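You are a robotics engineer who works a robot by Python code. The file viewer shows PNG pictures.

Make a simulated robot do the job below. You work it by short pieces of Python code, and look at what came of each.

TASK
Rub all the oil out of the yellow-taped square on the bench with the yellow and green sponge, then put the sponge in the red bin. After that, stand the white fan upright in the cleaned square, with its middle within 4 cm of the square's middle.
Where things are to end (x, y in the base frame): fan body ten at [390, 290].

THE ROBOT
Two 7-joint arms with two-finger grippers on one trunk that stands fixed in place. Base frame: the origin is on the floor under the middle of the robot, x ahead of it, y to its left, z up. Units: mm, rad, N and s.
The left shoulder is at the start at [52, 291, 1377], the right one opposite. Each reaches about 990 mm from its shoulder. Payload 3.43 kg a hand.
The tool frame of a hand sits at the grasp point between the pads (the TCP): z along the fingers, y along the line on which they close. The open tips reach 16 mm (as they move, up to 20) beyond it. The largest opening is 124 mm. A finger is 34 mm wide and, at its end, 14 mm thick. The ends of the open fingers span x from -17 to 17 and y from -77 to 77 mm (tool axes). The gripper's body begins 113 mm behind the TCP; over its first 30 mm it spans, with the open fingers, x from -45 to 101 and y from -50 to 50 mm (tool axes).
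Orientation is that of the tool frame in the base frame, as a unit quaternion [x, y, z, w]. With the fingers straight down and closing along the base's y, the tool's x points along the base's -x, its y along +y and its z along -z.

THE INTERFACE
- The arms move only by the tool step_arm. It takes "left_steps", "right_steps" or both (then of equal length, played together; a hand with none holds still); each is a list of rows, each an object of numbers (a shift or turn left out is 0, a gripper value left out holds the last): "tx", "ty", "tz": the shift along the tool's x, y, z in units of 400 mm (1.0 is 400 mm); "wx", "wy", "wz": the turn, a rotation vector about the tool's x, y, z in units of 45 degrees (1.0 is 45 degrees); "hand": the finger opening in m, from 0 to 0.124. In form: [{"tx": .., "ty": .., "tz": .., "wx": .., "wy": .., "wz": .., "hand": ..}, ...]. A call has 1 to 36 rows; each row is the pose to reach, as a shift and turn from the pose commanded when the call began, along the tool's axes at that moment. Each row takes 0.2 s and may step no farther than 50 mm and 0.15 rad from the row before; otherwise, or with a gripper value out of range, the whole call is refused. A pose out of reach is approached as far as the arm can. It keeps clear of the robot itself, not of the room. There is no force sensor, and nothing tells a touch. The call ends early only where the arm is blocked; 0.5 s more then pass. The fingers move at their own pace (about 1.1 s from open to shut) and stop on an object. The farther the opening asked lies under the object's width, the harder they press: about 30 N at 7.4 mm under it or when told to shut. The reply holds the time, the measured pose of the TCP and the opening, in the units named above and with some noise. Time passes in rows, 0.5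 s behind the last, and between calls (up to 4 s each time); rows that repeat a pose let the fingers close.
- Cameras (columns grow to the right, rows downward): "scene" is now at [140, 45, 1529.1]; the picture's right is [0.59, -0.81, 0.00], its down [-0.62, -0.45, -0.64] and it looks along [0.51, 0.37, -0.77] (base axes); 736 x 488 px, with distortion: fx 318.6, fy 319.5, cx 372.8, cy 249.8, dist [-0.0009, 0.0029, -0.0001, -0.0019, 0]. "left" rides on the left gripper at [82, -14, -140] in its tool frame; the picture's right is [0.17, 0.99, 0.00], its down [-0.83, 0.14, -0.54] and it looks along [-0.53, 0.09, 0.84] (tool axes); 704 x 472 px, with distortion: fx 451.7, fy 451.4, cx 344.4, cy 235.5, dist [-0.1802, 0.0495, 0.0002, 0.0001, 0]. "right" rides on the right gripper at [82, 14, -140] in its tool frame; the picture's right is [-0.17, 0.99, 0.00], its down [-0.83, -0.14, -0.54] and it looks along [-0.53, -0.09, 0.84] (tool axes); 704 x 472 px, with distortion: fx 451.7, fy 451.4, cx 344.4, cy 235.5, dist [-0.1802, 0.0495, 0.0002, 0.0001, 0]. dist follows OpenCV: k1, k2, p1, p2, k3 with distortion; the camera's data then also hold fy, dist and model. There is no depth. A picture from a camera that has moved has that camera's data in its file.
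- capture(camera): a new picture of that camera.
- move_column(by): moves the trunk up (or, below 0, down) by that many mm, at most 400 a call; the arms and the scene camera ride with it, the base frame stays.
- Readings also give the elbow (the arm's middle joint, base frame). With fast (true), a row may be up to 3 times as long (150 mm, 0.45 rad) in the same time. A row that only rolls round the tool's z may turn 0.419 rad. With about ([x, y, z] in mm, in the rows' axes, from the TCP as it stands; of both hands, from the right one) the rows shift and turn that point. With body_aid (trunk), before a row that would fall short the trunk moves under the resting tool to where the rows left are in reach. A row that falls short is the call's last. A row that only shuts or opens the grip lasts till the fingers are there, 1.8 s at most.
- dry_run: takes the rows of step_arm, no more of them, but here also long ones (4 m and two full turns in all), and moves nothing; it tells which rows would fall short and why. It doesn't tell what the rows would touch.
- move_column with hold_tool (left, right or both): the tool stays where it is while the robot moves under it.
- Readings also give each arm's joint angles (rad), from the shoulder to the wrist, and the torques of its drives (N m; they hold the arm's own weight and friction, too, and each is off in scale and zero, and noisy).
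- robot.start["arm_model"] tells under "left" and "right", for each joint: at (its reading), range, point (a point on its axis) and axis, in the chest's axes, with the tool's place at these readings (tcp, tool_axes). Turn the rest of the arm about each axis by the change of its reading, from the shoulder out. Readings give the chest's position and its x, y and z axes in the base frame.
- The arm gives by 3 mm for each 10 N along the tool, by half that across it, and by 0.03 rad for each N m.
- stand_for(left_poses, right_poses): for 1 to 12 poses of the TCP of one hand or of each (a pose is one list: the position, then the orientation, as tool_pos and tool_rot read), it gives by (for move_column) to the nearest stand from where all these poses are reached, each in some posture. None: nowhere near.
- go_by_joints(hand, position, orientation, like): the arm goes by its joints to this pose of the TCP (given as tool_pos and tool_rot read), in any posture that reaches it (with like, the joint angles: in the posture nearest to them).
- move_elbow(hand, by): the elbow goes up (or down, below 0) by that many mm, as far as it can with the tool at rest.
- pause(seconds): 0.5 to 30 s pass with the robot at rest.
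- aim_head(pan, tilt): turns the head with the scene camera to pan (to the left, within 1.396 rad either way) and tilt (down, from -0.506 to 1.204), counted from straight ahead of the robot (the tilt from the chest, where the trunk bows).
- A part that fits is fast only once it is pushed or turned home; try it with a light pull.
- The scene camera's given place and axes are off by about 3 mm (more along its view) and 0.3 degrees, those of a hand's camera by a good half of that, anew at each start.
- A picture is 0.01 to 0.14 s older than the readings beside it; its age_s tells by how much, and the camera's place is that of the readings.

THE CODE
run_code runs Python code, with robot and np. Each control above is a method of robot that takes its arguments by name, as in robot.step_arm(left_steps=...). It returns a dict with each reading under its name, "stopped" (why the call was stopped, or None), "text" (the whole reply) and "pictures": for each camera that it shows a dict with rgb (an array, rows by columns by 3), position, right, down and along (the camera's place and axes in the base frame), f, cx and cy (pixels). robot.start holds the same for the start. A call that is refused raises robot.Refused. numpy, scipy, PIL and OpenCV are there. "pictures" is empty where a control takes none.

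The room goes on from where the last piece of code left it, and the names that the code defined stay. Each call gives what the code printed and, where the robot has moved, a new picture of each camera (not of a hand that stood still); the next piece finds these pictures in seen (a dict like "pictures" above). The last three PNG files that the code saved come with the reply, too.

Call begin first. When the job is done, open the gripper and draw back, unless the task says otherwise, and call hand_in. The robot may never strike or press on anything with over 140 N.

Request:
begin()

```text
The code runs in /workdir/runs/start0.
clock: 0.0
left_tool_pos: [388.6, 508.3, 1182.9]
left_tool_rot: [0.0, 1.0, -0.001, -0.001]
left_width: 124.1
left_joint angles: [0.106, 2.152, 0.199, 2.124, -1.192, 0.435, 2.337]
left_joint torques: [12.33, 15.46, 7.63, -3.59, 0.0, -0.03, 0.04]
left_elbow: [135.4, 611.6, 1580.4]
right_tool_pos: [432.5, 40.2, 1205.5]
right_tool_rot: [0.0, 1.0, 0.0, -0.001]
right_width: 124.0
right_joint angles: [2.347, -0.045, -1.618, 1.663, -1.461, 0.429, -2.99]
right_joint torques: [15.98, 3.87, 11.37, -3.36, 0.11, -0.01, 0.31]
right_elbow: [399.3, -242.0, 1538.6]
trunk travel left (down, up): [-525.0, 66.0]
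chest position: [32.8, -0.0, 1383.0]
chest axes: [[0.9433, 0.0004, -0.3321], [-0.0004, 1.0, 0.0], [0.3321, 0.0001, 0.9433]]
head pan, tilt: [0.628, 0.881]
at 0 s; pictures: scene, right, left
```

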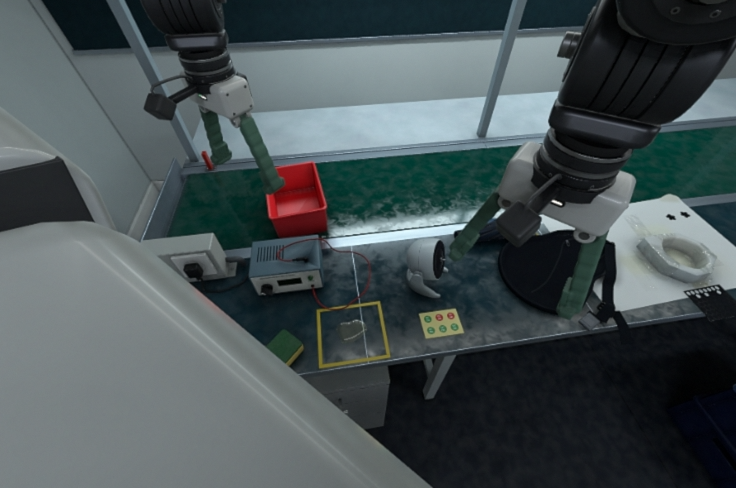

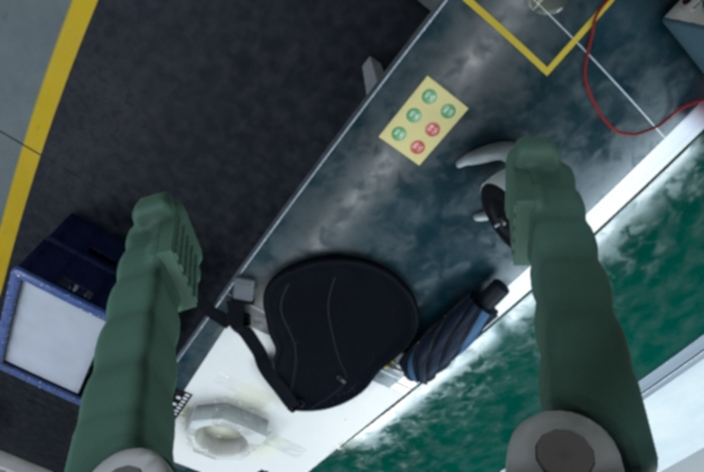

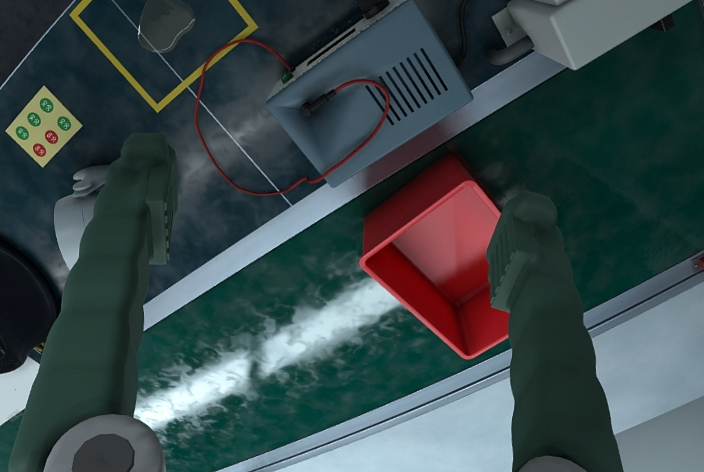

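```python
import numpy as np, cv2, json
from PIL import Image
print(robot.start.keys())
for k,v in robot.start['pictures'].items():
    print(k,{a:(b if a!='rgb' else b.shape) for a,b in v.items()})
print(json.dumps(robot.start['arm_model'],default=str))
print(robot.start['text'])
print([m for m in dir(robot) if not m.startswith('_')])
im=robot.start['pictures']['scene']['rgb']
Image.fromarray(im[200:400,220:500]).resize((1400,1000),Image.BICUBIC).save('a.png')
```

```text
dict_keys(['stopped', 'text', 'clock', 'left_tool_pos', 'left_tool_rot', 'left_width', 'left_joint angles', 'left_joint torques', 'left_elbow', 'right_tool_pos', 'right_tool_rot', 'right_width', 'right_joint angles', 'right_joint torques', 'right_elbow', 'trunk travel left (down, up)', 'chest position', 'chest axes', 'head pan, tilt', 'pictures', 'arm_model'])
scene {'position': array([ 140. ,   45. , 1529.1]), 'right': array([ 0.5883, -0.8086,  0.    ]), 'down': array([-0.6243, -0.4542, -0.6355]), 'along': array([ 0.5139,  0.3739, -0.7721]), 'f': 318.6, 'cx': 372.8, 'cy': 249.8, 'fy': 319.5, 'dist': array([-0.0009,  0.0029, -0.0001, -0.0019,  0.    ]), 'model': 'radial', 'age_s': 0.048, 'rgb': (488, 736, 3)}
right {'position': array([ 349.5,   53.9, 1345.4]), 'right': array([1.658e-01, 9.862e-01, 7.000e-04]), 'down': array([ 0.8306, -0.14  ,  0.5391]), 'along': array([ 0.5317, -0.0888, -0.8422]), 'f': 451.7, 'cx': 344.4, 'cy': 235.5, 'fy': 451.4, 'dist': array([-1.802e-01,  4.950e-02,  2.000e-04,  1.000e-04,  0.000e+00]), 'model': 'radial', 'age_s': 0.028, 'rgb': (472, 704, 3)}
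left {'position': array([ 307.1,  493.4, 1324.1]), 'right': array([-0.1651,  0.9862,  0.0015]), 'down': array([0.8305, 0.1382, 0.5397]), 'along': array([ 0.532 ,  0.0904, -0.8418]), 'f': 451.7, 'cx': 344.4, 'cy': 235.5, 'fy': 451.4, 'dist': array([-1.802e-01,  4.950e-02,  2.000e-04,  1.000e-04,  0.000e+00]), 'model': 'radial', 'age_s': 0.03, 'rgb': (472, 704, 3)}
{"left": {"at": [0.10594, 2.15199, 0.19967, 2.12459, -1.19171, 0.43389, 2.33769], "range": [[-1.15192, 2.96706], [-0.40143, 2.56563], [-2.56563, 2.56563], [0.03491, 2.51327], [-1.46608, 1.46608], [-2.00713, 2.00713], [-3.00197, 3.00197]], "point": [[20.0, 216.0, 0.0], [20.0, 291.0, 0.0], [13.3, 387.5, 63.0], [28.4, 609.1, 218.7], [275.2, 483.8, 222.0], [321.4, 508.1, 161.1], [339.7, 508.1, 109.2]], "axis": [[0.0, -1.0, 0.0], [0.9944, 0.0, 0.1058], [0.0581, -0.8358, -0.5459], [0.2839, 0.5381, -0.7936], [-0.454, -0.6536, -0.6056], [-0.6795, 0.6936, -0.2392], [-0.3321, -0.0001, 0.9432]], "slides": [false, false, false, false, false, false, false], "tcp": [402.8, 508.1, -70.0], "tool_axes": [[-0.9432, -0.0004, -0.3321], [-0.0004, 1.0, -0.0001], [0.3321, 0.0001, -0.9432]]}, "right": {"at": [2.34747, -0.04538, -1.6174, 1.66382, -1.45997, 0.42935, -2.98975], "range": [[-1.15192, 2.96706], [-0.40143, 2.56563], [-2.56563, 2.56563], [0.03491, 2.51327], [-1.46608, 1.46608], [-2.00713, 2.00713], [-3.00197, 3.00197]], "point": [[20.0, -216.1, 0.0], [20.0, -291.0, 0.0], [102.3, -285.7, 80.8], [294.2, -241.5, 267.4], [298.9, 34.9, 253.9], [354.3, 40.0, 196.0], [372.5, 40.0, 144.1]], "axis": [[0.0, -1.0, 0.0], [0.7009, 0.0, -0.7132], [0.7125, 0.0453, 0.7002], [-0.7017, 0.0466, 0.711], [0.7095, 0.1378, 0.6912], [-0.143, 0.9885, -0.0503], [0.3321, 0.0001, -0.9432]], "slides": [false, false, false, false, false, false, false], "tcp":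 [435.6, 40.0, -35.1], "tool_axes": [[-0.9432, -0.0003, -0.3321], [-0.0003, 1.0, -0.0001], [0.3321, 0.0001, -0.9432]]}}
clock: 0.0
left_tool_pos: [388.6, 508.3, 1182.9]
left_tool_rot: [0.0, 1.0, -0.001, -0.001]
left_width: 124.1
left_joint angles: [0.106, 2.152, 0.199, 2.124, -1.192, 0.435, 2.337]
left_joint torques: [12.33, 15.46, 7.63, -3.59, 0.0, -0.03, 0.04]
left_elbow: [135.4, 611.6, 1580.4]
right_tool_pos: [432.5, 40.2, 1205.5]
right_tool_rot: [0.0, 1.0, 0.0, -0.001]
right_width: 124.0
right_joint angles: [2.347, -0.045, -1.618, 1.663, -1.461, 0.429, -2.99]
right_joint torques: [15.98, 3.87, 11.37, -3.36, 0.11, -0.01, 0.31]
right_elbow: [399.3, -242.0, 1538.6]
trunk travel left (down, up): [-525.0, 66.0]
chest position: [32.8, -0.0, 1383.0]
chest axes: [[0.9433, 0.0004, -0.3321], [-0.0004, 1.0, 0.0], [0.3321, 0.0001, 0.9433]]
head pan, tilt: [0.628, 0.881]
['Refused', 'start']
at 0 s; pictures: a.png
```

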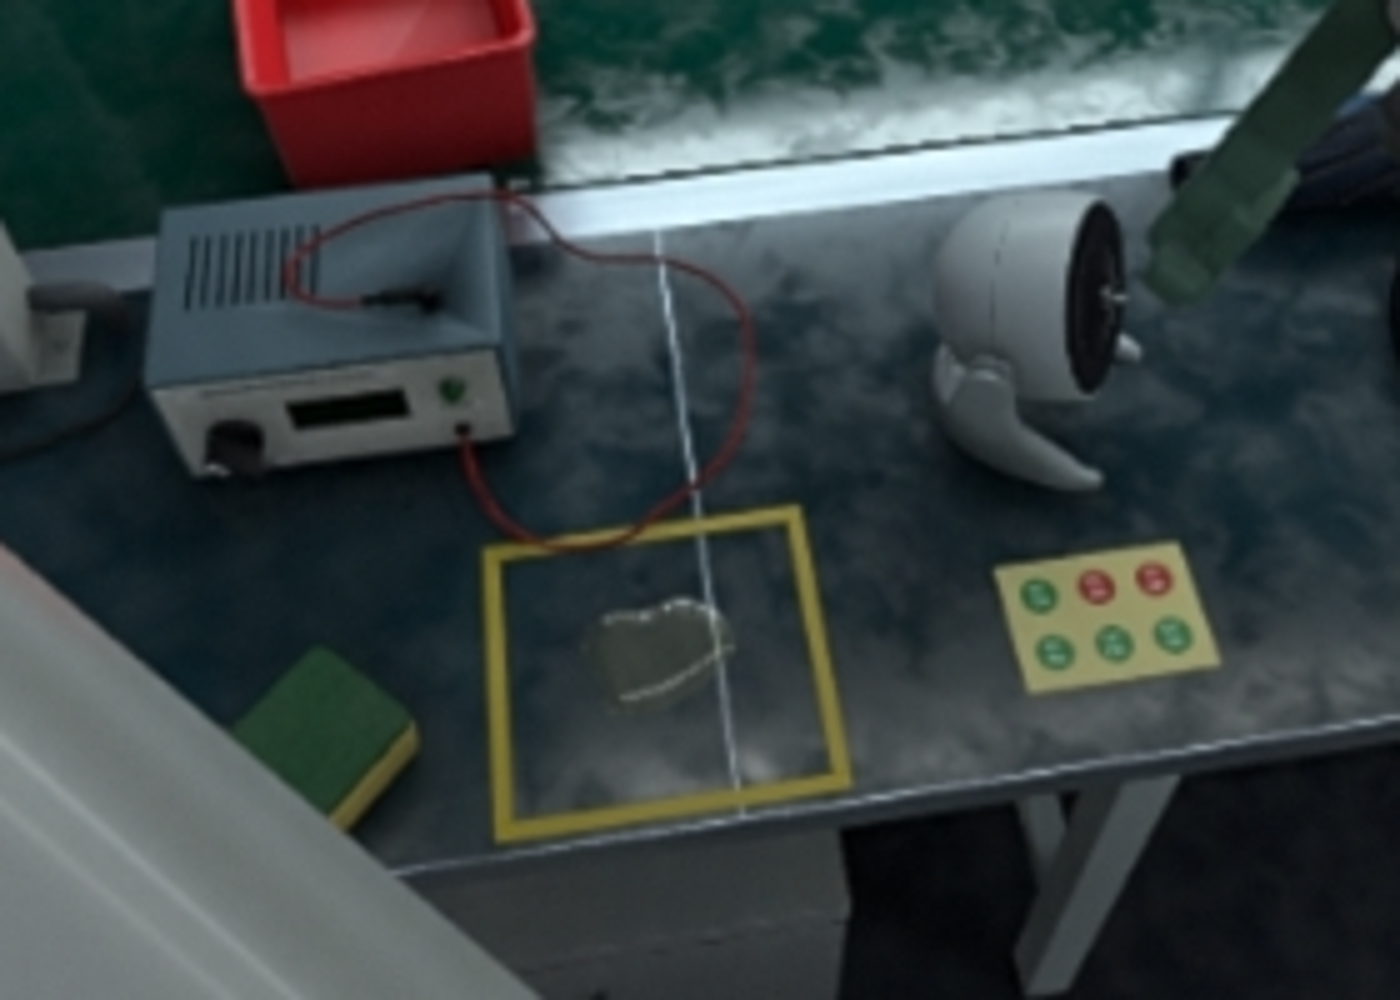

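```python
from scipy.spatial.transform import Rotation as Rot
def Kof(p): return np.array([[p['f'],0,p['cx']],[0,p.get('fy',p['f']),p['cy']],[0,0,1.]])
def Rof(p): return np.array([p['right'],p['down'],p['along']]).T
def ray(p,u,v):
    n=cv2.undistortPointsIter(np.array([[[u,v]]],float),Kof(p),np.array(p['dist'],float),None,None,(3,100,1e-9))[0,0]
    d=Rof(p)@np.array([n[0],n[1],1.]); return np.array(p['position'],float),d/np.linalg.norm(d)
def onz(p,u,v,z):
    o,d=ray(p,u,v); return o+d*(z-o[2])/d[2]
def proj(p,X):
    X=np.atleast_2d(np.array(X,float)); c=(X-p['position'])@Rof(p)
    return cv2.projectPoints(c,np.zeros(3),np.zeros(3),Kof(p),np.array(p['dist'],float))[0][:,0]
def tri(obs):
    A=np.zeros((3,3));b=np.zeros(3);rs=[]
    for p,u,v in obs:
        o,d=ray(p,u,v);M=np.eye(3)-np.outer(d,d);A+=M;b+=M@o;rs.append((o,M))
    X=np.linalg.solve(A,b); return X,[round(float(np.linalg.norm(M@(X-o))),1) for o,M in rs]
def crop(p,x0,y0,x1,y1,s,name,gain=1.0):
    im=np.clip(p['rgb'][y0:y1,x0:x1].astype(float)*gain,0,255).astype(np.uint8)
    Image.fromarray(im).resize((int((x1-x0)*s),int((y1-y0)*s)),Image.BICUBIC).save(name)
np.set_printoptions(precision=1,suppress=True)
P0=robot.start['pictures'];S,L,R=P0['scene'],P0['left'],P0['right']
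def sc(x,y): return 220+(x+.5)/5-.5,200+(y+.5)/5-.5
print(tri([(S,*sc(801,505)),(L,158,112),(R,548,76)]))
print(tri([(S,*sc(483,547)),(L,259,27)]))
print(tri([(S,*sc(852,787)),(L,69,12)]))
print(tri([(S,*sc(1155,579)),(L,39,150),(R,417,147)]))
print(tri([(S,*sc(1054,652)),(L,47,105),(R,430,96)]))
```

```text
(array([508.1, 288.9, 780.4]), [1.4, 1.7, 3.1])
(array([387. , 408.9, 781.7]), [0.1, 0.1])
(array([394. , 179.5, 783.1]), [0.5, 0.5])
(array([580.8, 113. , 781.8]), [2.2, 0.6, 2.4])
(array([514.4, 135.6, 781.5]), [2.2, 0.8, 2.6])
at 0 s; pictures: none, as the robot has not moved
```

```python
ZB=781.
def ortho(p,x0,x1,y0,y1,z=ZB,s=1.5,grid=50,gain=1.3,name=None):
    # image: up=+x, left=+y
    H=int((x1-x0)*s);W=int((y1-y0)*s)
    xs=x1-(np.arange(H)+.5)/s; ys=y1-(np.arange(W)+.5)/s
    X=np.stack([np.repeat(xs,W),np.tile(ys,H),np.full(H*W,z)],1)
    c=(X-p['position'])@Rof(p)
    n=c[:,:2]/c[:,2:];r2=(n**2).sum(1);k1,k2,p1,p2,k3=p['dist']
    f=1+k1*r2+k2*r2**2
    xd=n[:,0]*f+2*p1*n[:,0]*n[:,1]+p2*(r2+2*n[:,0]**2); yd=n[:,1]*f+p1*(r2+2*n[:,1]**2)+2*p2*n[:,0]*n[:,1]
    u=xd*p['f']+p['cx'];v=yd*p['fy']+p['cy'];u[(c[:,2]<=0)|(r2>3)]=-10
    im=cv2.remap(p['rgb'],u.reshape(H,W).astype(np.float32),v.reshape(H,W).astype(np.float32),cv2.INTER_CUBIC)
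    im=np.clip(im.astype(float)*gain,0,255).astype(np.uint8)
    if grid:
        ov=im.copy()
        for x in np.arange(np.ceil(x0/grid)*grid,x1,grid):
            r=int((x1-x)*s);cv2.line(ov,(0,r),(W,r),(255,255,255),1)
        for y in np.arange(np.ceil(y0/grid)*grid,y1,grid):
            r=int((y1-y)*s);cv2.line(ov,(r,0),(r,H),(255,255,255),1)
        im=cv2.addWeighted(im,.8,ov,.2,0)
        for x in np.arange(np.ceil(x0/grid)*grid,x1,grid): cv2.putText(im,str(int(x)),(2,int((x1-x)*s)-2),0,.45,(255,255,0),1)
        for y in np.arange(np.ceil(y0/grid)*grid,y1,grid): cv2.putText(im,str(int(y)),(int((y1-y)*s)+2,12),0,.45,(255,255,0),1)
    if name: Image.fromarray(im).save(name)
    return im
ortho(S,150,950,-50,800,name='a.png',s=1.3);ortho(L,150,950,-50,800,name='b.png',s=1.3)
crop(R,400,100,600,280,5,'c.png',1.3)
```

```text
at 0 s; pictures: a.png, b.png, c.png
```

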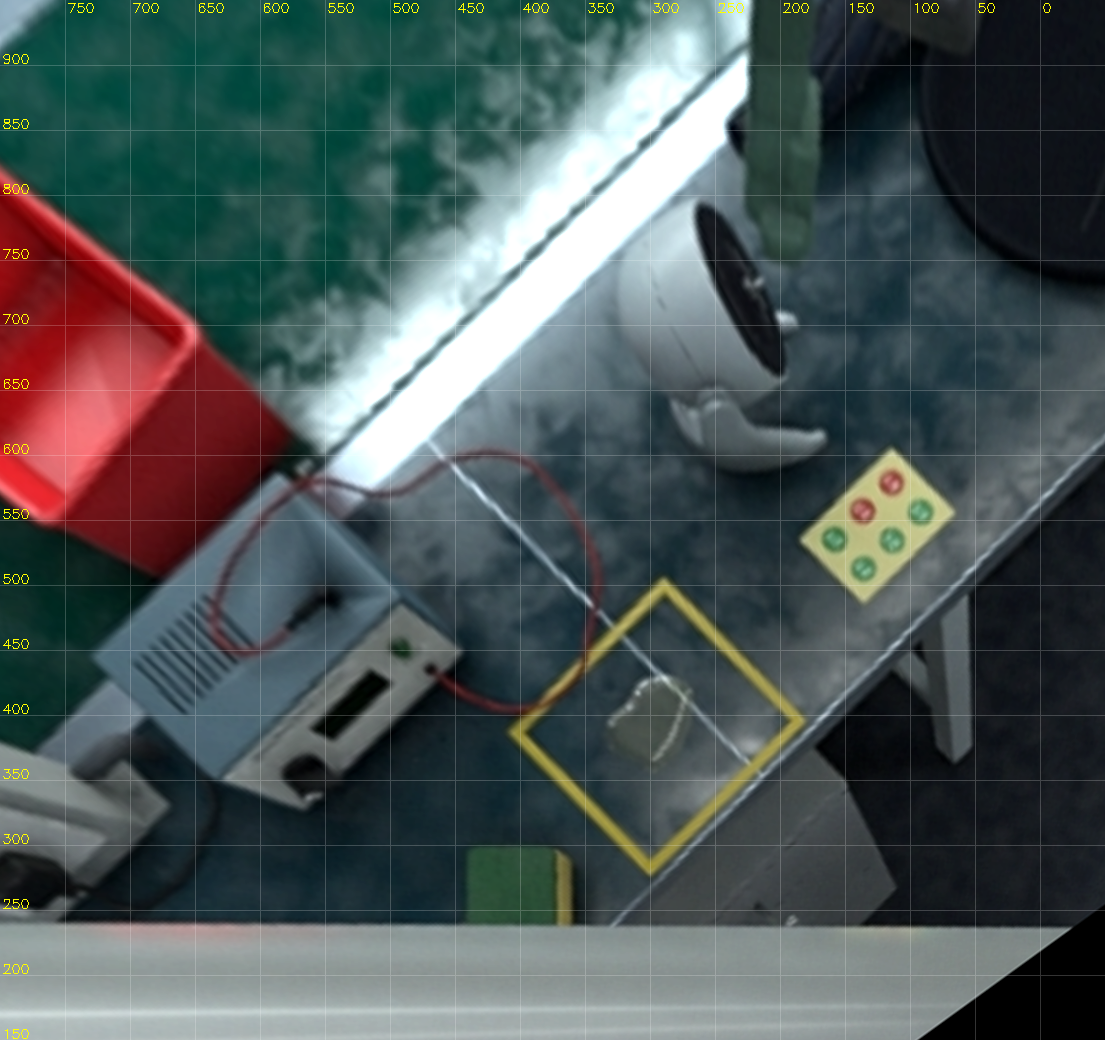

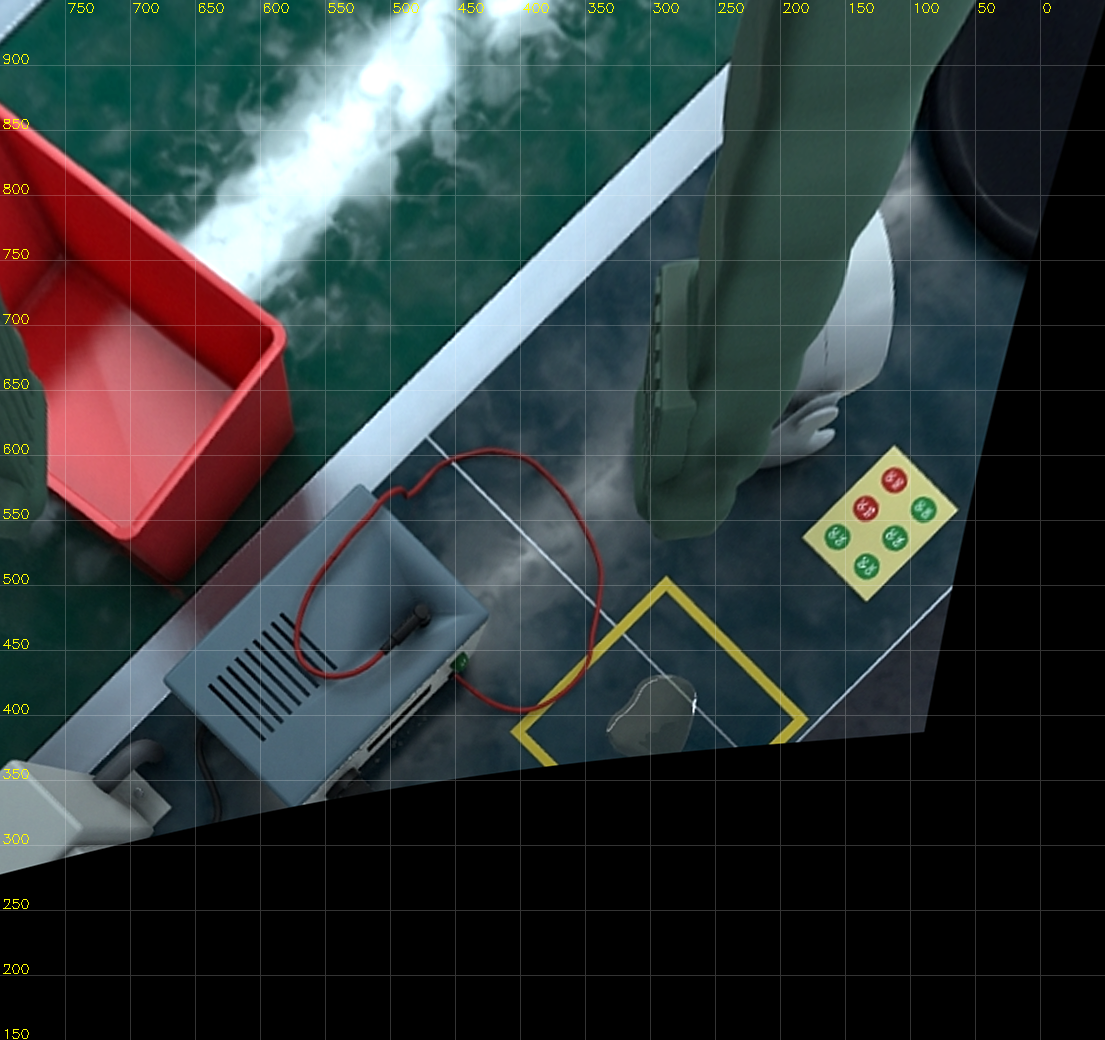

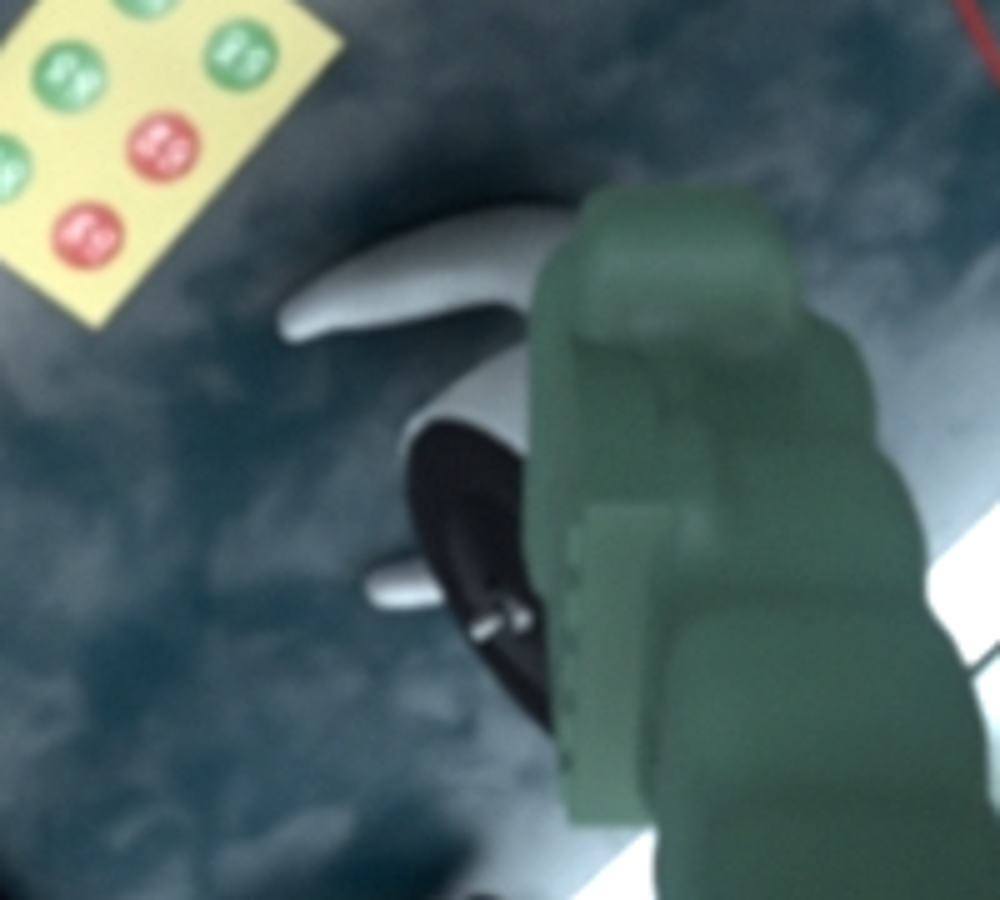

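```python
last=robot.start
cmd={h:(np.array(last[h+'_tool_pos'],float),Rot.from_quat(last[h+'_tool_rot'])) for h in('left','right')}
def down(yaw,tilt=0.):
    # yaw deg about base z from the default; tilt deg about tool y
    return Rot.from_euler('z',yaw,degrees=True)*Rot.from_quat([0,1,0,0])*Rot.from_euler('y',tilt,degrees=True)
def meas(h,r=None):
    r=r or last
    return np.array(r[h+'_tool_pos'],float),Rot.from_quat(r[h+'_tool_rot'])
def mkrows(h,poses,hand=None):
    p0,R0=cmd[h];rows=[]
    for i,(p,Rr) in enumerate(poses):
        t=R0.inv().apply(np.array(p,float)-p0)/400;w=(R0.inv()*Rr).as_rotvec()/(np.pi/4)
        r=dict(tx=float(t[0]),ty=float(t[1]),tz=float(t[2]),wx=float(w[0]),wy=float(w[1]),wz=float(w[2]))
        if hand is not None: r['hand']=float(hand)
        rows.append(r)
    return rows
def interp(a,b,step=35,astep=0.12):
    (p0,R0),(p1,R1)=a,b;p1=np.array(p1,float);w=(R0.inv()*R1).as_rotvec()
    n=max(1,int(np.ceil(max(np.linalg.norm(p1-p0)/step,np.linalg.norm(w)/astep))))
    return [(p0+(p1-p0)*i/n,R0*Rot.from_rotvec(w*i/n)) for i in range(1,n+1)]
def rep(h,r=None):
    r=r or last;p,Rr=meas(h,r)
    print(h,'t',r['clock'],'pos',p,'err',p-cmd[h][0],'rerr(deg)',np.degrees((Rr*cmd[h][1].inv()).as_rotvec()),'w',r[h+'_width'],'stop',r['stopped'])
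    print('   q',r[h+'_joint angles'],'tau',r[h+'_joint torques'],'elbow',r[h+'_elbow'])
def play(h,poses,hand=None,quiet=False):
    global last
    for i in range(0,len(poses),36):
        ch=poses[i:i+36]
        last=robot.step_arm(**{h+'_steps':mkrows(h,ch,hand)})
        cmd[h]=(np.array(ch[-1][0],float),ch[-1][1])
        if last['stopped']:
            print('STOPPED',last['text']);rep(h);cmd[h]=meas(h);return False
    if not quiet: rep(h)
    return True
def path(h,way,step=35,astep=0.12):
    cur=cmd[h];ps=[]
    for p,Rr in way:
        if Rr is None:Rr=cur[1]
        ps+=interp(cur,(p,Rr),step,astep);cur=ps[-1]
    return ps
def go(h,p,Rr=None,step=35,astep=0.12,hand=None,quiet=False):
    return play(h,path(h,[(p,Rr)],step,astep),hand,quiet)
def dry(h,way):
    ps=[(np.array(p,float),Rr) for p,Rr in way]
    r=robot.dry_run(**{h+'_steps':mkrows(h,ps)});print(r['text']);return r
def cap(c): return robot.capture(camera=c)['pictures'][c]
dry('left',[([300,450,1050],down(0,-20))])
print(down(0,-20).as_matrix())
dry('left',[([300,450,1050],down(0,20))])
print(down(0,20).as_matrix())
dry('left',[([255,400,1000],down(0)),([255,400,810],down(0)),([255,400,900],down(0)),([391,294,900],down(0)),([391,294,810],down(0))])
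ortho(S,200,450,250,500,z=811,s=3,name='a.png')
```

```text
left hand would fall short: row 1 (row 1: joint 4 at its end (1 is at the shoulder); short by 64.0 mm and 0.14 rad; the last pose is in reach with the trunk moved by 50.0 mm; with body_aid the robot looks for a place from which the rows are in reach)
[[-0.9  0.   0.3]
 [ 0.   1.   0. ]
 [-0.3  0.  -0.9]]
every row is in reach
[[-0.9  0.  -0.3]
 [ 0.   1.   0. ]
 [ 0.3  0.  -0.9]]
left hand would fall short: row 1, 2, 5 (row 1: joint 4 at its end (1 is at the shoulder); short by 80.0 mm and 0.0 rad; another posture of the arm reaches the last pose; with body_aid the robot looks for a place from which the rows are in reach)
at 0 s; pictures: scene, a.png
```

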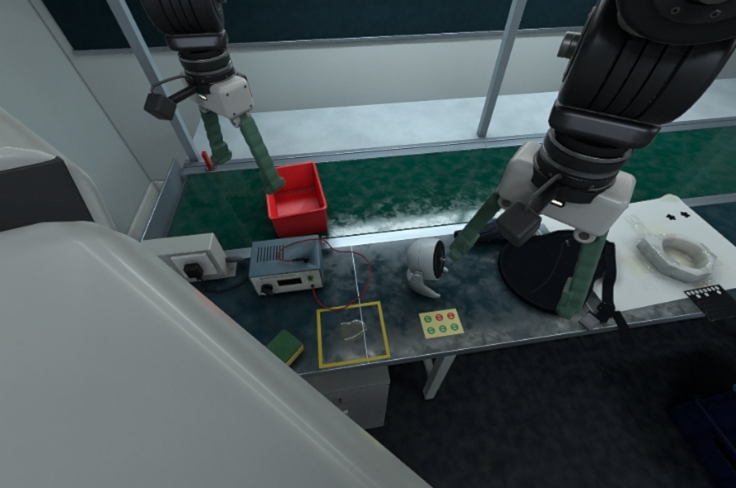

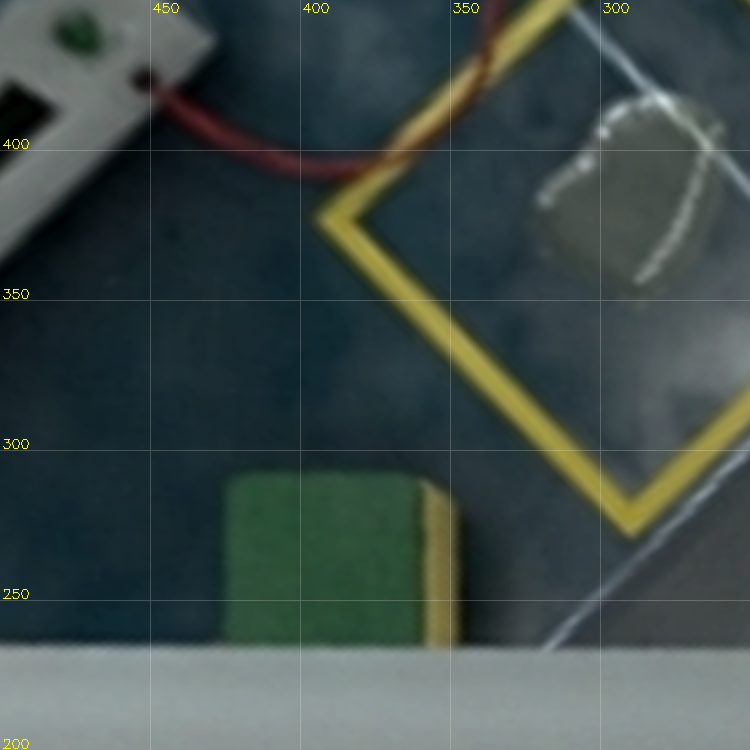

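```python
from scipy.optimize import least_squares
AM=robot.start['arm_model']
def chest(r=None):
    r=r or last;return np.array(r['chest position'],float),np.array(r['chest axes'],float).T
def fk(h,q,ch=None,pts=False):
    m=AM[h];c,C=ch or chest();Rr=np.eye(3);t=np.zeros(3);P=[]
    for i in range(7):
        a=np.array(m['axis'][i]);a=a/np.linalg.norm(a);p=np.array(m['point'][i])
        P.append(c+C@(Rr@p+t))
        Ri=cv2.Rodrigues(a*(q[i]-m['at'][i]))[0]
        t=Rr@(p-Ri@p)+t;Rr=Rr@Ri
    pos=c+C@(Rr@np.array(m['tcp'])+t);T=C@Rr@np.array(m['tool_axes']).T
    return (pos,T,np.array(P)) if pts else (pos,T)
def ik(h,p,Rr,q0,ch=None,w=0.02):
    lo,hi=np.array(AM[h]['range']).T;M=Rr.as_matrix();q0=np.clip(q0,lo+.011,hi-.011)
    def f(q):
        a,T=fk(h,q,ch);return np.r_[(a-p)/100,cv2.Rodrigues(T@M.T)[0][:,0]*3,w*(q-q0)]
    s=least_squares(f,q0,bounds=(lo+.01,hi-.01));e=s.fun
    return s.x,np.linalg.norm(e[:3])*100,np.linalg.norm(e[3:6])/3
def iks(h,p,Rr,ch=None,n=25,seed=0):
    lo,hi=np.array(AM[h]['range']).T;rng=np.random.default_rng(seed);out=[]
    for i in range(n):
        q,e,a=ik(h,np.array(p,float),Rr,rng.uniform(lo,hi),ch,w=0.002)
        if e<1 and a<.01: out.append(q)
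    return out
def f2(q): return '['+' '.join('%.2f'%x for x in q)+']'
print(fk('left',last['left_joint angles'],pts=True))
for p in ([245,393,805],[391,294,805]):
    print(p)
    for q in iks('left',p,down(0)):
        print(f2(q),fk('left',q,pts=True)[2][3])
for poses in ([[245,393,805,0,1,0,0],[391,294,805,0,1,0,0]],[[245,393,900,0,1,0,0]]):
    print(robot.stand_for(left_poses=poses)['text'])
```

```text
(array([ 389.1,  508.4, 1183.1]), array([[-1., -0., -0.],
       [-0.,  1., -0.],
       [ 0., -0., -1.]]), array([[  51.6,  216. , 1376.4],
       [  51.5,  291. , 1376.4],
       [  66.1,  387.5, 1438. ],
       [ 132. ,  609.1, 1579.9],
       [ 366. ,  484.1, 1501. ],
       [ 389.3,  508.5, 1428.2],
       [ 389.3,  508.5, 1373.1]]))
[245, 393, 805]
[1.32 1.18 -1.91 2.18 -0.88 -0.66 2.37] [ 189.8  635.9 1271.3]
[0.04 -0.34 0.66 2.20 -0.37 -1.77 -0.36] [ -34.   180.6 1016.4]
[0.91 1.20 -1.39 2.18 -1.05 -0.69 2.32] [ 147.   638.3 1237.2]
[0.38 1.07 -0.68 2.16 -1.34 -0.75 2.25] [  84.5  619.8 1176.5]
[1.57 -0.38 2.22 2.18 1.06 -0.69 2.99] [ 391.1  172.3 1235.8]
[1.62 -0.34 2.29 2.18 0.99 -0.68 2.97] [ 400.6  185.4 1249.5]
[-0.12 0.09 0.11 2.19 0.66 -1.78 -0.70] [ -91.1  328.9 1019.5]
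[1.54 1.13 -2.21 2.19 -0.77 -0.64 2.40] [ 219.   628.5 1291.9]
[1.78 -0.15 2.56 2.19 0.72 -0.63 2.89] [ 428.3  252.5 1300.8]
[1.05 1.20 -1.57 2.18 -1.00 -0.68 2.34] [ 161.5  638.7 1249.4]
[391, 294, 805]
[1.48 0.77 -1.82 1.88 -1.12 -0.46 2.61] [ 317.7  537.5 1244.2]
[1.06 0.76 -1.20 1.84 -1.45 -0.63 2.49] [ 257.6  535.6 1159.9]
[1.10 0.77 -1.26 1.84 -1.42 -0.61 2.50] [ 262.8  537.6 1167.5]
[0.24 0.12 -0.18 1.94 0.41 -1.84 -0.21] [ 46.4 333.3 992.6]
[1.64 0.72 -2.07 1.90 -0.97 -0.40 2.67] [ 343.7  524.2 1279.7]
[0.28 -0.21 0.32 1.92 -0.66 -1.86 0.31] [ 59.6 222.4 996.5]
[0.25 -0.14 0.21 1.93 -0.44 -1.84 0.21] [ 48.6 244.9 993. ]
[1.26 0.79 -1.51 1.86 -1.29 -0.54 2.55] [ 286.7  542.3 1201.2]
by: 0.0
by: 0.0
at 0 s; pictures: scene
```

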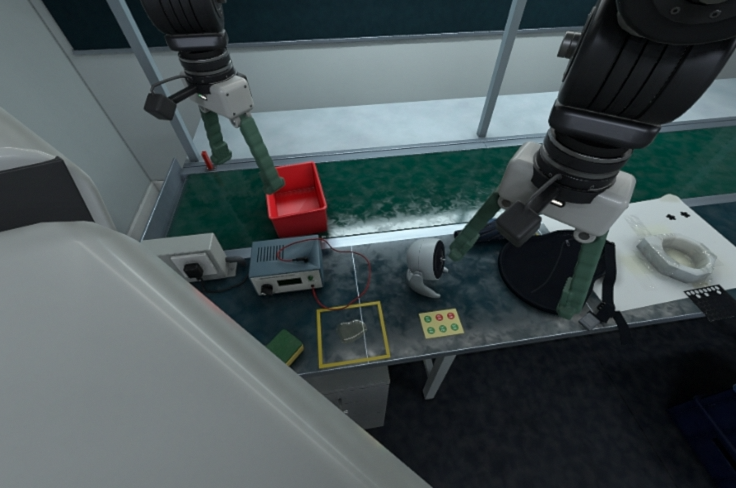

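```python
last=robot.move_column(by=60);print(last['text'])
for h in cmd: cmd[h]=(meas(h)[0],cmd[h][1])
dry('left',[([320,420,1000],down(0,20))])
dry('left',[([300,420,980],down(0,15)),([245,393,900],down(0)),([245,393,805],down(0)),([245,393,880],down(0)),([391,294,880],down(0)),([391,294,805],down(0))])
```

```text
clock: 1.3
left_tool_pos: [390.4, 508.0, 1240.6]
left_tool_rot: [0.0, 1.0, 0.0, -0.001]
left_width: 124.1
left_joint angles: [-0.244, 2.231, 0.258, 1.995, -1.117, 0.464, 2.32]
left_joint torques: [14.44, 14.71, 7.89, -3.34, -0.1, 0.0, -0.01]
left_elbow: [128.3, 589.1, 1652.0]
right_tool_pos: [432.8, 39.2, 1266.6]
right_tool_rot: [0.0, 1.0, 0.0, -0.001]
right_width: 124.0
right_joint angles: [2.339, -0.094, -1.937, 1.585, -1.127, 0.618, -3.011]
right_joint torques: [15.93, 5.34, 9.16, -5.37, 0.09, -0.06, 0.39]
right_elbow: [324.4, -223.4, 1653.2]
trunk travel left (down, up): [-585.0, 6.0]
chest position: [-9.6, 0.2, 1442.4]
chest axes: [[0.99, -0.0002, -0.1411], [0.0002, 1.0, -0.0001], [0.1411, 0.0001, 0.99]]
head pan, tilt: [0.628, 0.881]
every row is in reach
left hand would fall short: row 2, 3, 4, 5, 6 (row 2: joint 1, 2 at its end (1 is at the shoulder); short by 19.0 mm and 0.052 rad; another posture of the arm reaches the last pose; with body_aid the robot looks for a place from which the rows are in reach)
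at 1 s; pictures: scene, right, left
```

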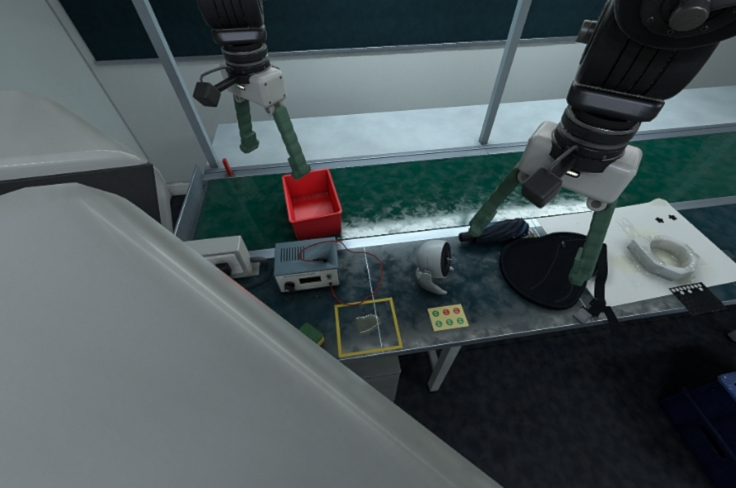

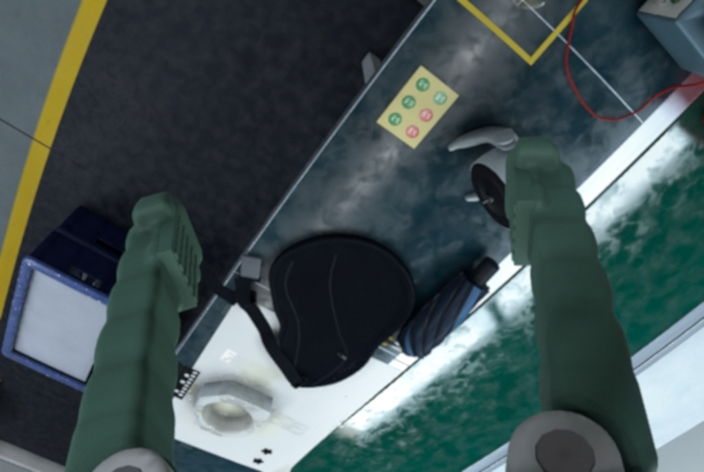

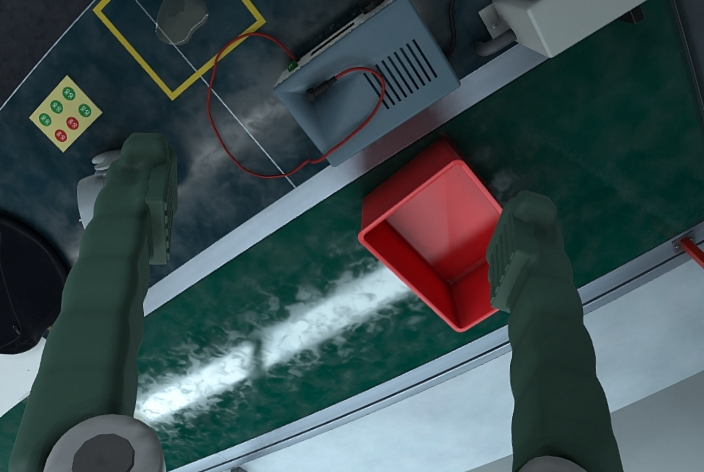

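```python
P1=dict(seen)
for p,Rr in (([320,420,1020],down(0,20)),([245,393,900],down(0)),([245,393,805],down(0)),([391,294,805],down(0))):
    print(p)
    for q in sorted(iks('left',p,Rr,n=30),key=lambda q:q[0]):
        if q[1]>0.3: print(f2(q),fk('left',q,pts=True)[2][3])
# bin corners
L1=P1['left'];S1=P1['scene']
crop(L1,330,120,530,350,4,'a.png');crop(S1,260,150,380,270,7,'b.png')
```

```text
[320, 420, 1020]
[-1.14 2.25 0.74 1.94 -1.15 0.25 2.51] [ 266.   575.9 1490.9]
[-1.08 2.30 0.63 1.95 -1.06 0.28 2.53] [ 273.5  565.1 1508.6]
[-1.07 2.31 0.62 1.95 -1.05 0.28 2.54] [ 274.2  564.  1510.1]
[-1.03 2.35 0.53 1.96 -0.97 0.30 2.56] [ 280.6  553.7 1523.8]
[-0.92 2.54 0.24 1.98 -0.66 0.37 2.65] [ 306.4  502.4 1569.2]
[1.70 1.00 -1.93 1.90 -1.44 0.15 2.45] [ 242.9  599.1 1425.7]
[1.97 0.91 -2.35 1.93 -1.19 0.24 2.50] [ 262.9  579.9 1483. ]
[245, 393, 900]
[0.43 1.08 -0.80 2.16 -1.46 -0.65 2.39] [  88.2  620.5 1253.6]
[0.44 1.09 -0.81 2.16 -1.45 -0.64 2.39] [  89.5  621.3 1255.5]
[0.51 1.12 -0.93 2.17 -1.39 -0.63 2.40] [  98.2  625.8 1268.1]
[0.97 1.18 -1.53 2.18 -1.16 -0.58 2.44] [ 141.2  635.  1322.4]
[1.05 1.18 -1.62 2.18 -1.12 -0.57 2.45] [ 148.1  634.9 1330.2]
[1.51 1.10 -2.23 2.19 -0.88 -0.53 2.50] [ 198.4  623.3 1381.3]
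[1.53 1.10 -2.25 2.19 -0.87 -0.53 2.50] [ 200.3  622.5 1383.2]
[245, 393, 805]
[0.02 0.73 -0.27 1.86 -1.45 -0.92 1.87] [   4.6  540.4 1144.7]
[0.05 0.78 -0.36 1.87 -1.39 -0.88 1.89] [  13.5  554.  1156.7]
[0.05 0.79 -0.37 1.87 -1.38 -0.88 1.90] [  15.5  556.8 1159.3]
[0.17 0.92 -0.63 1.89 -1.24 -0.79 1.97] [  44.5  585.5 1192. ]
[0.73 1.08 -1.45 1.92 -0.92 -0.64 2.16] [ 130.2  615.2 1267.1]
[0.93 1.07 -1.71 1.93 -0.83 -0.60 2.22] [ 156.6  614.1 1286.6]
[1.30 0.98 -2.25 1.94 -0.63 -0.54 2.34] [ 217.7  596.7 1326.7]
[1.36 0.95 -2.34 1.94 -0.58 -0.52 2.37] [ 231.   590.  1334.4]
[391, 294, 805]
[0.60 0.57 -0.77 1.49 -1.46 -0.85 2.06] [ 180.   478.5 1147.7]
[0.61 0.57 -0.78 1.50 -1.45 -0.85 2.07] [ 181.3  479.9 1149.4]
[0.61 0.57 -0.79 1.50 -1.45 -0.84 2.07] [ 181.9  480.5 1150. ]
[0.71 0.63 -0.98 1.52 -1.36 -0.74 2.13] [ 200.1  495.7 1172.7]
[1.03 0.69 -1.54 1.57 -1.12 -0.50 2.32] [ 256.7  512.6 1241.2]
[1.20 0.67 -1.83 1.59 -0.99 -0.40 2.42] [ 285.6  506.8 1275.9]
[1.38 0.61 -2.14 1.62 -0.82 -0.30 2.54] [ 318.4  487.8 1315.2]
at 1 s; pictures: a.png, b.png
```

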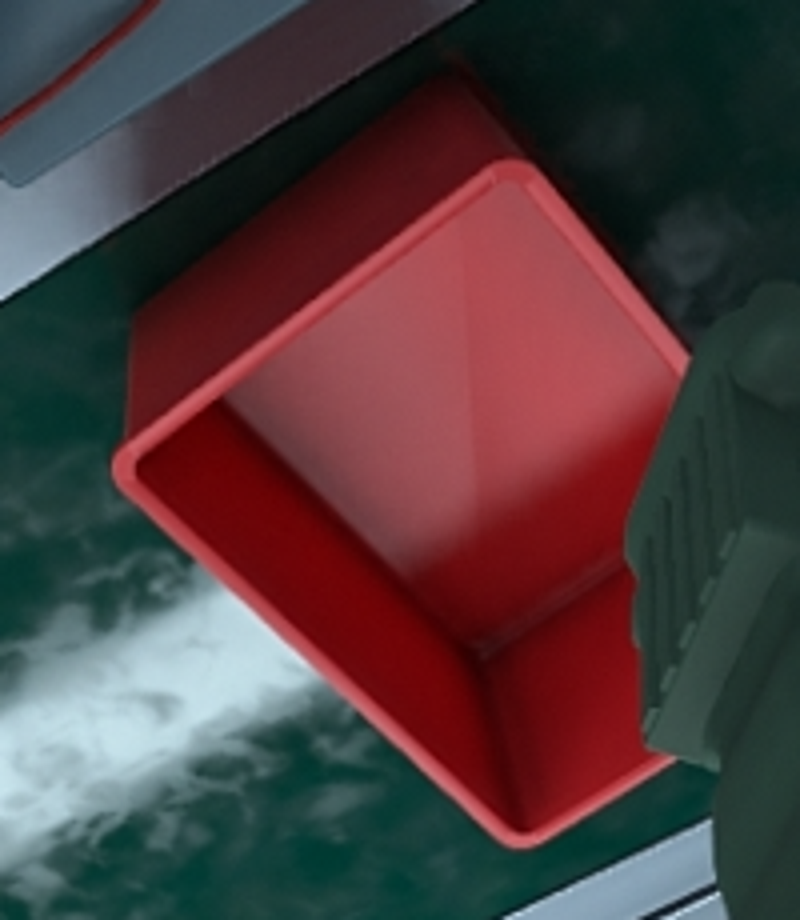

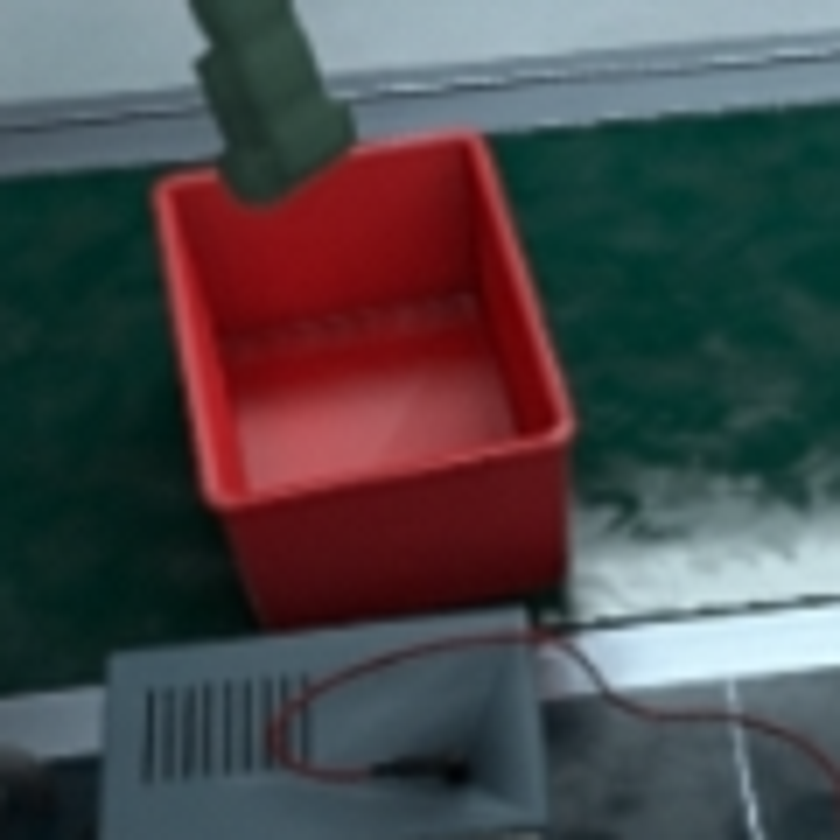

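```python
def cp(x0,y0,s): return lambda x,y:(x0+(x+.5)/s-.5,y0+(y+.5)/s-.5)
a=cp(330,120,4);b=cp(260,150,7)
B1=tri([(L1,*a(122,470)),(S1,*b(566,435))]);B2=tri([(L1,*a(510,168)),(S1,*b(218,503))]);B3=tri([(L1,*a(520,840)),(S1,*b(478,133))])
print(B1,B2,B3, onz(S1,*b(160,185),B1[0][2]))
print('bin bottom',tri([(L1,*a(133,318)),(S1,*b(565,588))]))
def gj(h,p,Rr,like):
    global last
    last=robot.go_by_joints(hand=h,position=[float(x) for x in p],orientation=[float(x) for x in Rr.as_quat()],like=[float(x) for x in like])
    cmd[h]=(np.array(p,float),Rr);rep(h)
    if last['stopped']: print(last['text']);cmd[h]=meas(h)
q,e,a_=ik('left',np.array([320,420,1020.]),down(0,20),np.array([1.9,.93,-2.25,1.93,-1.25,.22,2.5]));print(f2(q),e,a_)
gj('left',[320,420,1020],down(0,20),q)
```

```text
(array([621.3, 568.9, 879.2]), [0.7, 0.7]) (array([494. , 664.3, 882.2]), [0.5, 0.5]) (array([773.6, 758. , 871.5]), [1.5, 1.5]) [639.6 854.1 879.2]
bin bottom (array([617.4, 576.1, 774.8]), [1.7, 1.7])
[1.90 0.94 -2.24 1.93 -1.26 0.22 2.49] 0.00015599685355079514 0.0
left t 4.9 pos [ 304.7  544.  1099.4] err [-15.3 124.   79.4] rerr(deg) [-14.  -19.   28.3] w 124.1 stop stopped (right hand): the arm was blocked (arm near the robot's body); the commanded pose is now the measured one
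   q [0.532, 1.714, -0.654, 1.969, -1.129, 0.304, 2.372] tau [7.9, 19.21, 9.41, -0.26, 0.31, 0.2, -0.02] elbow [15.0, 674.4, 1485.5]
clock: 4.9
left_tool_pos: [304.7, 544.0, 1099.4]
left_tool_rot: [-0.218, 0.963, -0.16, -0.004]
left_width: 124.1
left_joint angles: [0.532, 1.714, -0.654, 1.969, -1.129, 0.304, 2.372]
left_joint torques: [7.9, 19.21, 9.41, -0.26, 0.31, 0.2, -0.02]
left_elbow: [15.0, 674.4, 1485.5]
right_tool_pos: [429.7, 39.9, 1262.9]
right_tool_rot: [0.0, 1.0, 0.0, -0.001]
right_width: 124.0
right_joint angles: [2.314, -0.098, -1.948, 1.576, -1.122, 0.613, -3.016]
right_joint torques: [15.19, 5.74, 8.87, -5.36, 0.09, -0.01, 0.31]
right_elbow: [322.9, -224.9, 1653.0]
trunk travel left (down, up): [-586.0, 4.0]
chest position: [-14.6, -1.5, 1444.9]
chest axes: [[0.9918, 0.0, -0.1276], [0.0, 1.0, 0.0002], [0.1276, -0.0002, 0.9918]]
head pan, tilt: [0.628, 0.881]
stopped (right hand): the arm was blocked (arm near the robot's body); the commanded pose is now the measured one
at 5 s; pictures: scene, right, left
```

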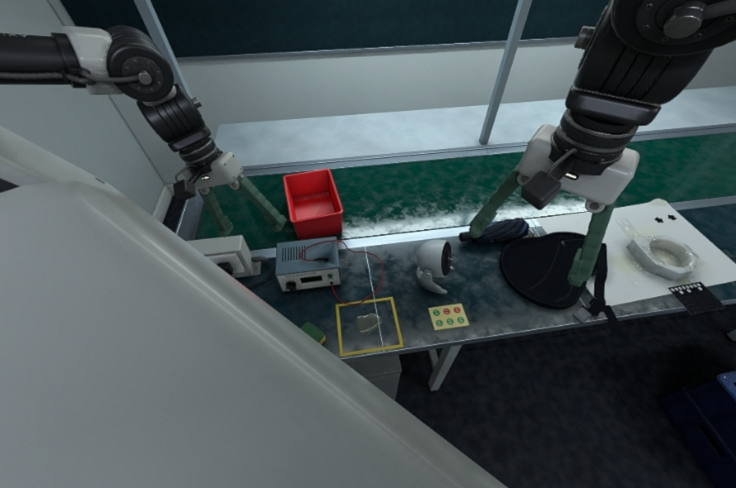

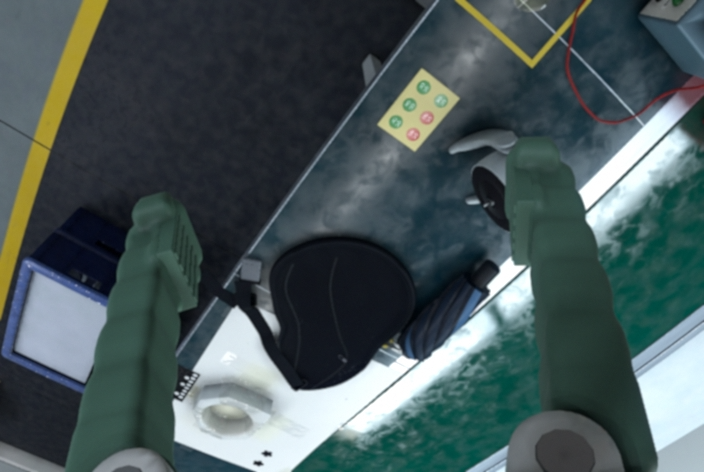

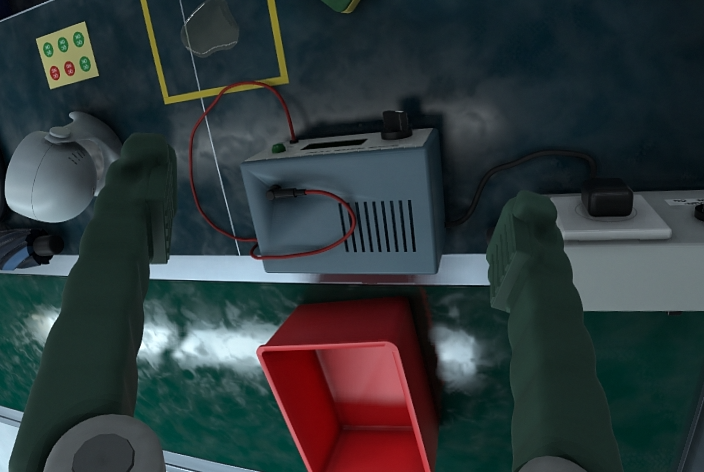

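```python
P2=dict(seen)
cmd['right']=meas('right')
print(fk('right',last['right_joint angles'],pts=True)[2])
dry('right',[([480,-60,1230],down(0))])
dry('right',[([500,-200,1200],down(0))])
dry('right',[([500,-200,1200],down(-30))])
dry('right',[([500,-200,1200],down(30))])
```

```text
[[   5.2 -217.6 1442.3]
 [   5.2 -292.5 1442.3]
 [  99.1 -281.2 1508.6]
 [ 322.4 -225.2 1652. ]
 [ 385.4   32.3 1572.5]
 [ 431.    38.1 1506.7]
 [ 430.8   38.  1451.7]]
every row is in reach
right hand would fall short: row 1 (row 1: joint 3, 7 at its end (1 is at the shoulder); short by 74.0 mm and 0.0 rad; another posture of the arm reaches the last pose; with body_aid the robot looks for a place from which the rows are in reach)
every row is in reach
right hand would fall short: row 1 (row 1: the arm would meet the robot's body; short by 228.0 mm and 0.471 rad; another posture of the arm reaches the last pose; with body_aid the robot looks for a place from which the rows are in reach)
at 5 s; pictures: scene
```

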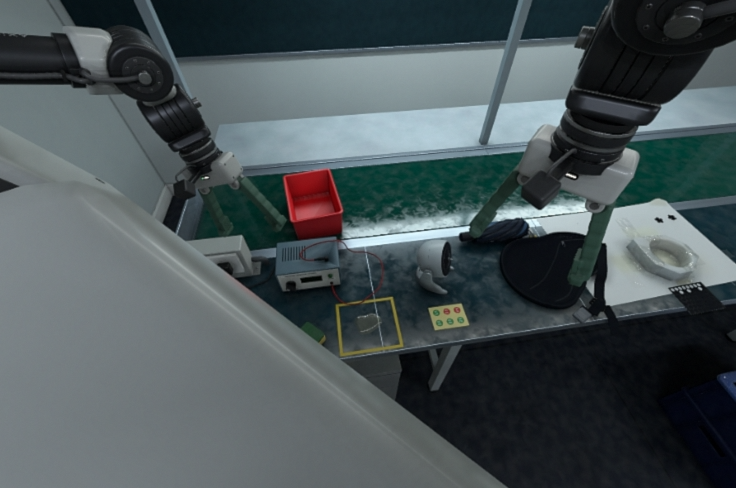

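```python
ok=go('right',[500,-150,1200],down(-30))
if ok:
    gj('left',[320,420,1020],down(0,20),q)
    print(last['chest position'],last['chest axes'])
```

```text
right t 6.8 pos [ 502.5 -153.3 1199. ] err [ 2.5 -3.3 -1. ] rerr(deg) [ 0.2  0.3 -0. ] w 124.0 stop None
   q [2.197, 0.295, -2.1, 1.695, -1.14, 0.431, -2.822] tau [18.48, -0.66, 10.64, -3.17, 0.06, -0.04, 0.34] elbow [345.5, -375.6, 1607.9]
left t 11.6 pos [ 319.   420.9 1020. ] err [-1.   0.9  0. ] rerr(deg) [0.  0.  0.1] w 124.1 stop None
   q [1.883, 0.941, -2.22, 1.911, -1.272, 0.215, 2.478] tau [18.83, -3.49, 7.12, 0.41, -0.66, 0.42, 0.03] elbow [256.7, 588.5, 1466.5]
[-12.8, 0.1, 1442.2] [[0.9906, 0.0, -0.1366], [-0.0001, 1.0, -0.0002], [0.1366, 0.0002, 0.9906]]
at 12 s; pictures: scene, right, left
```

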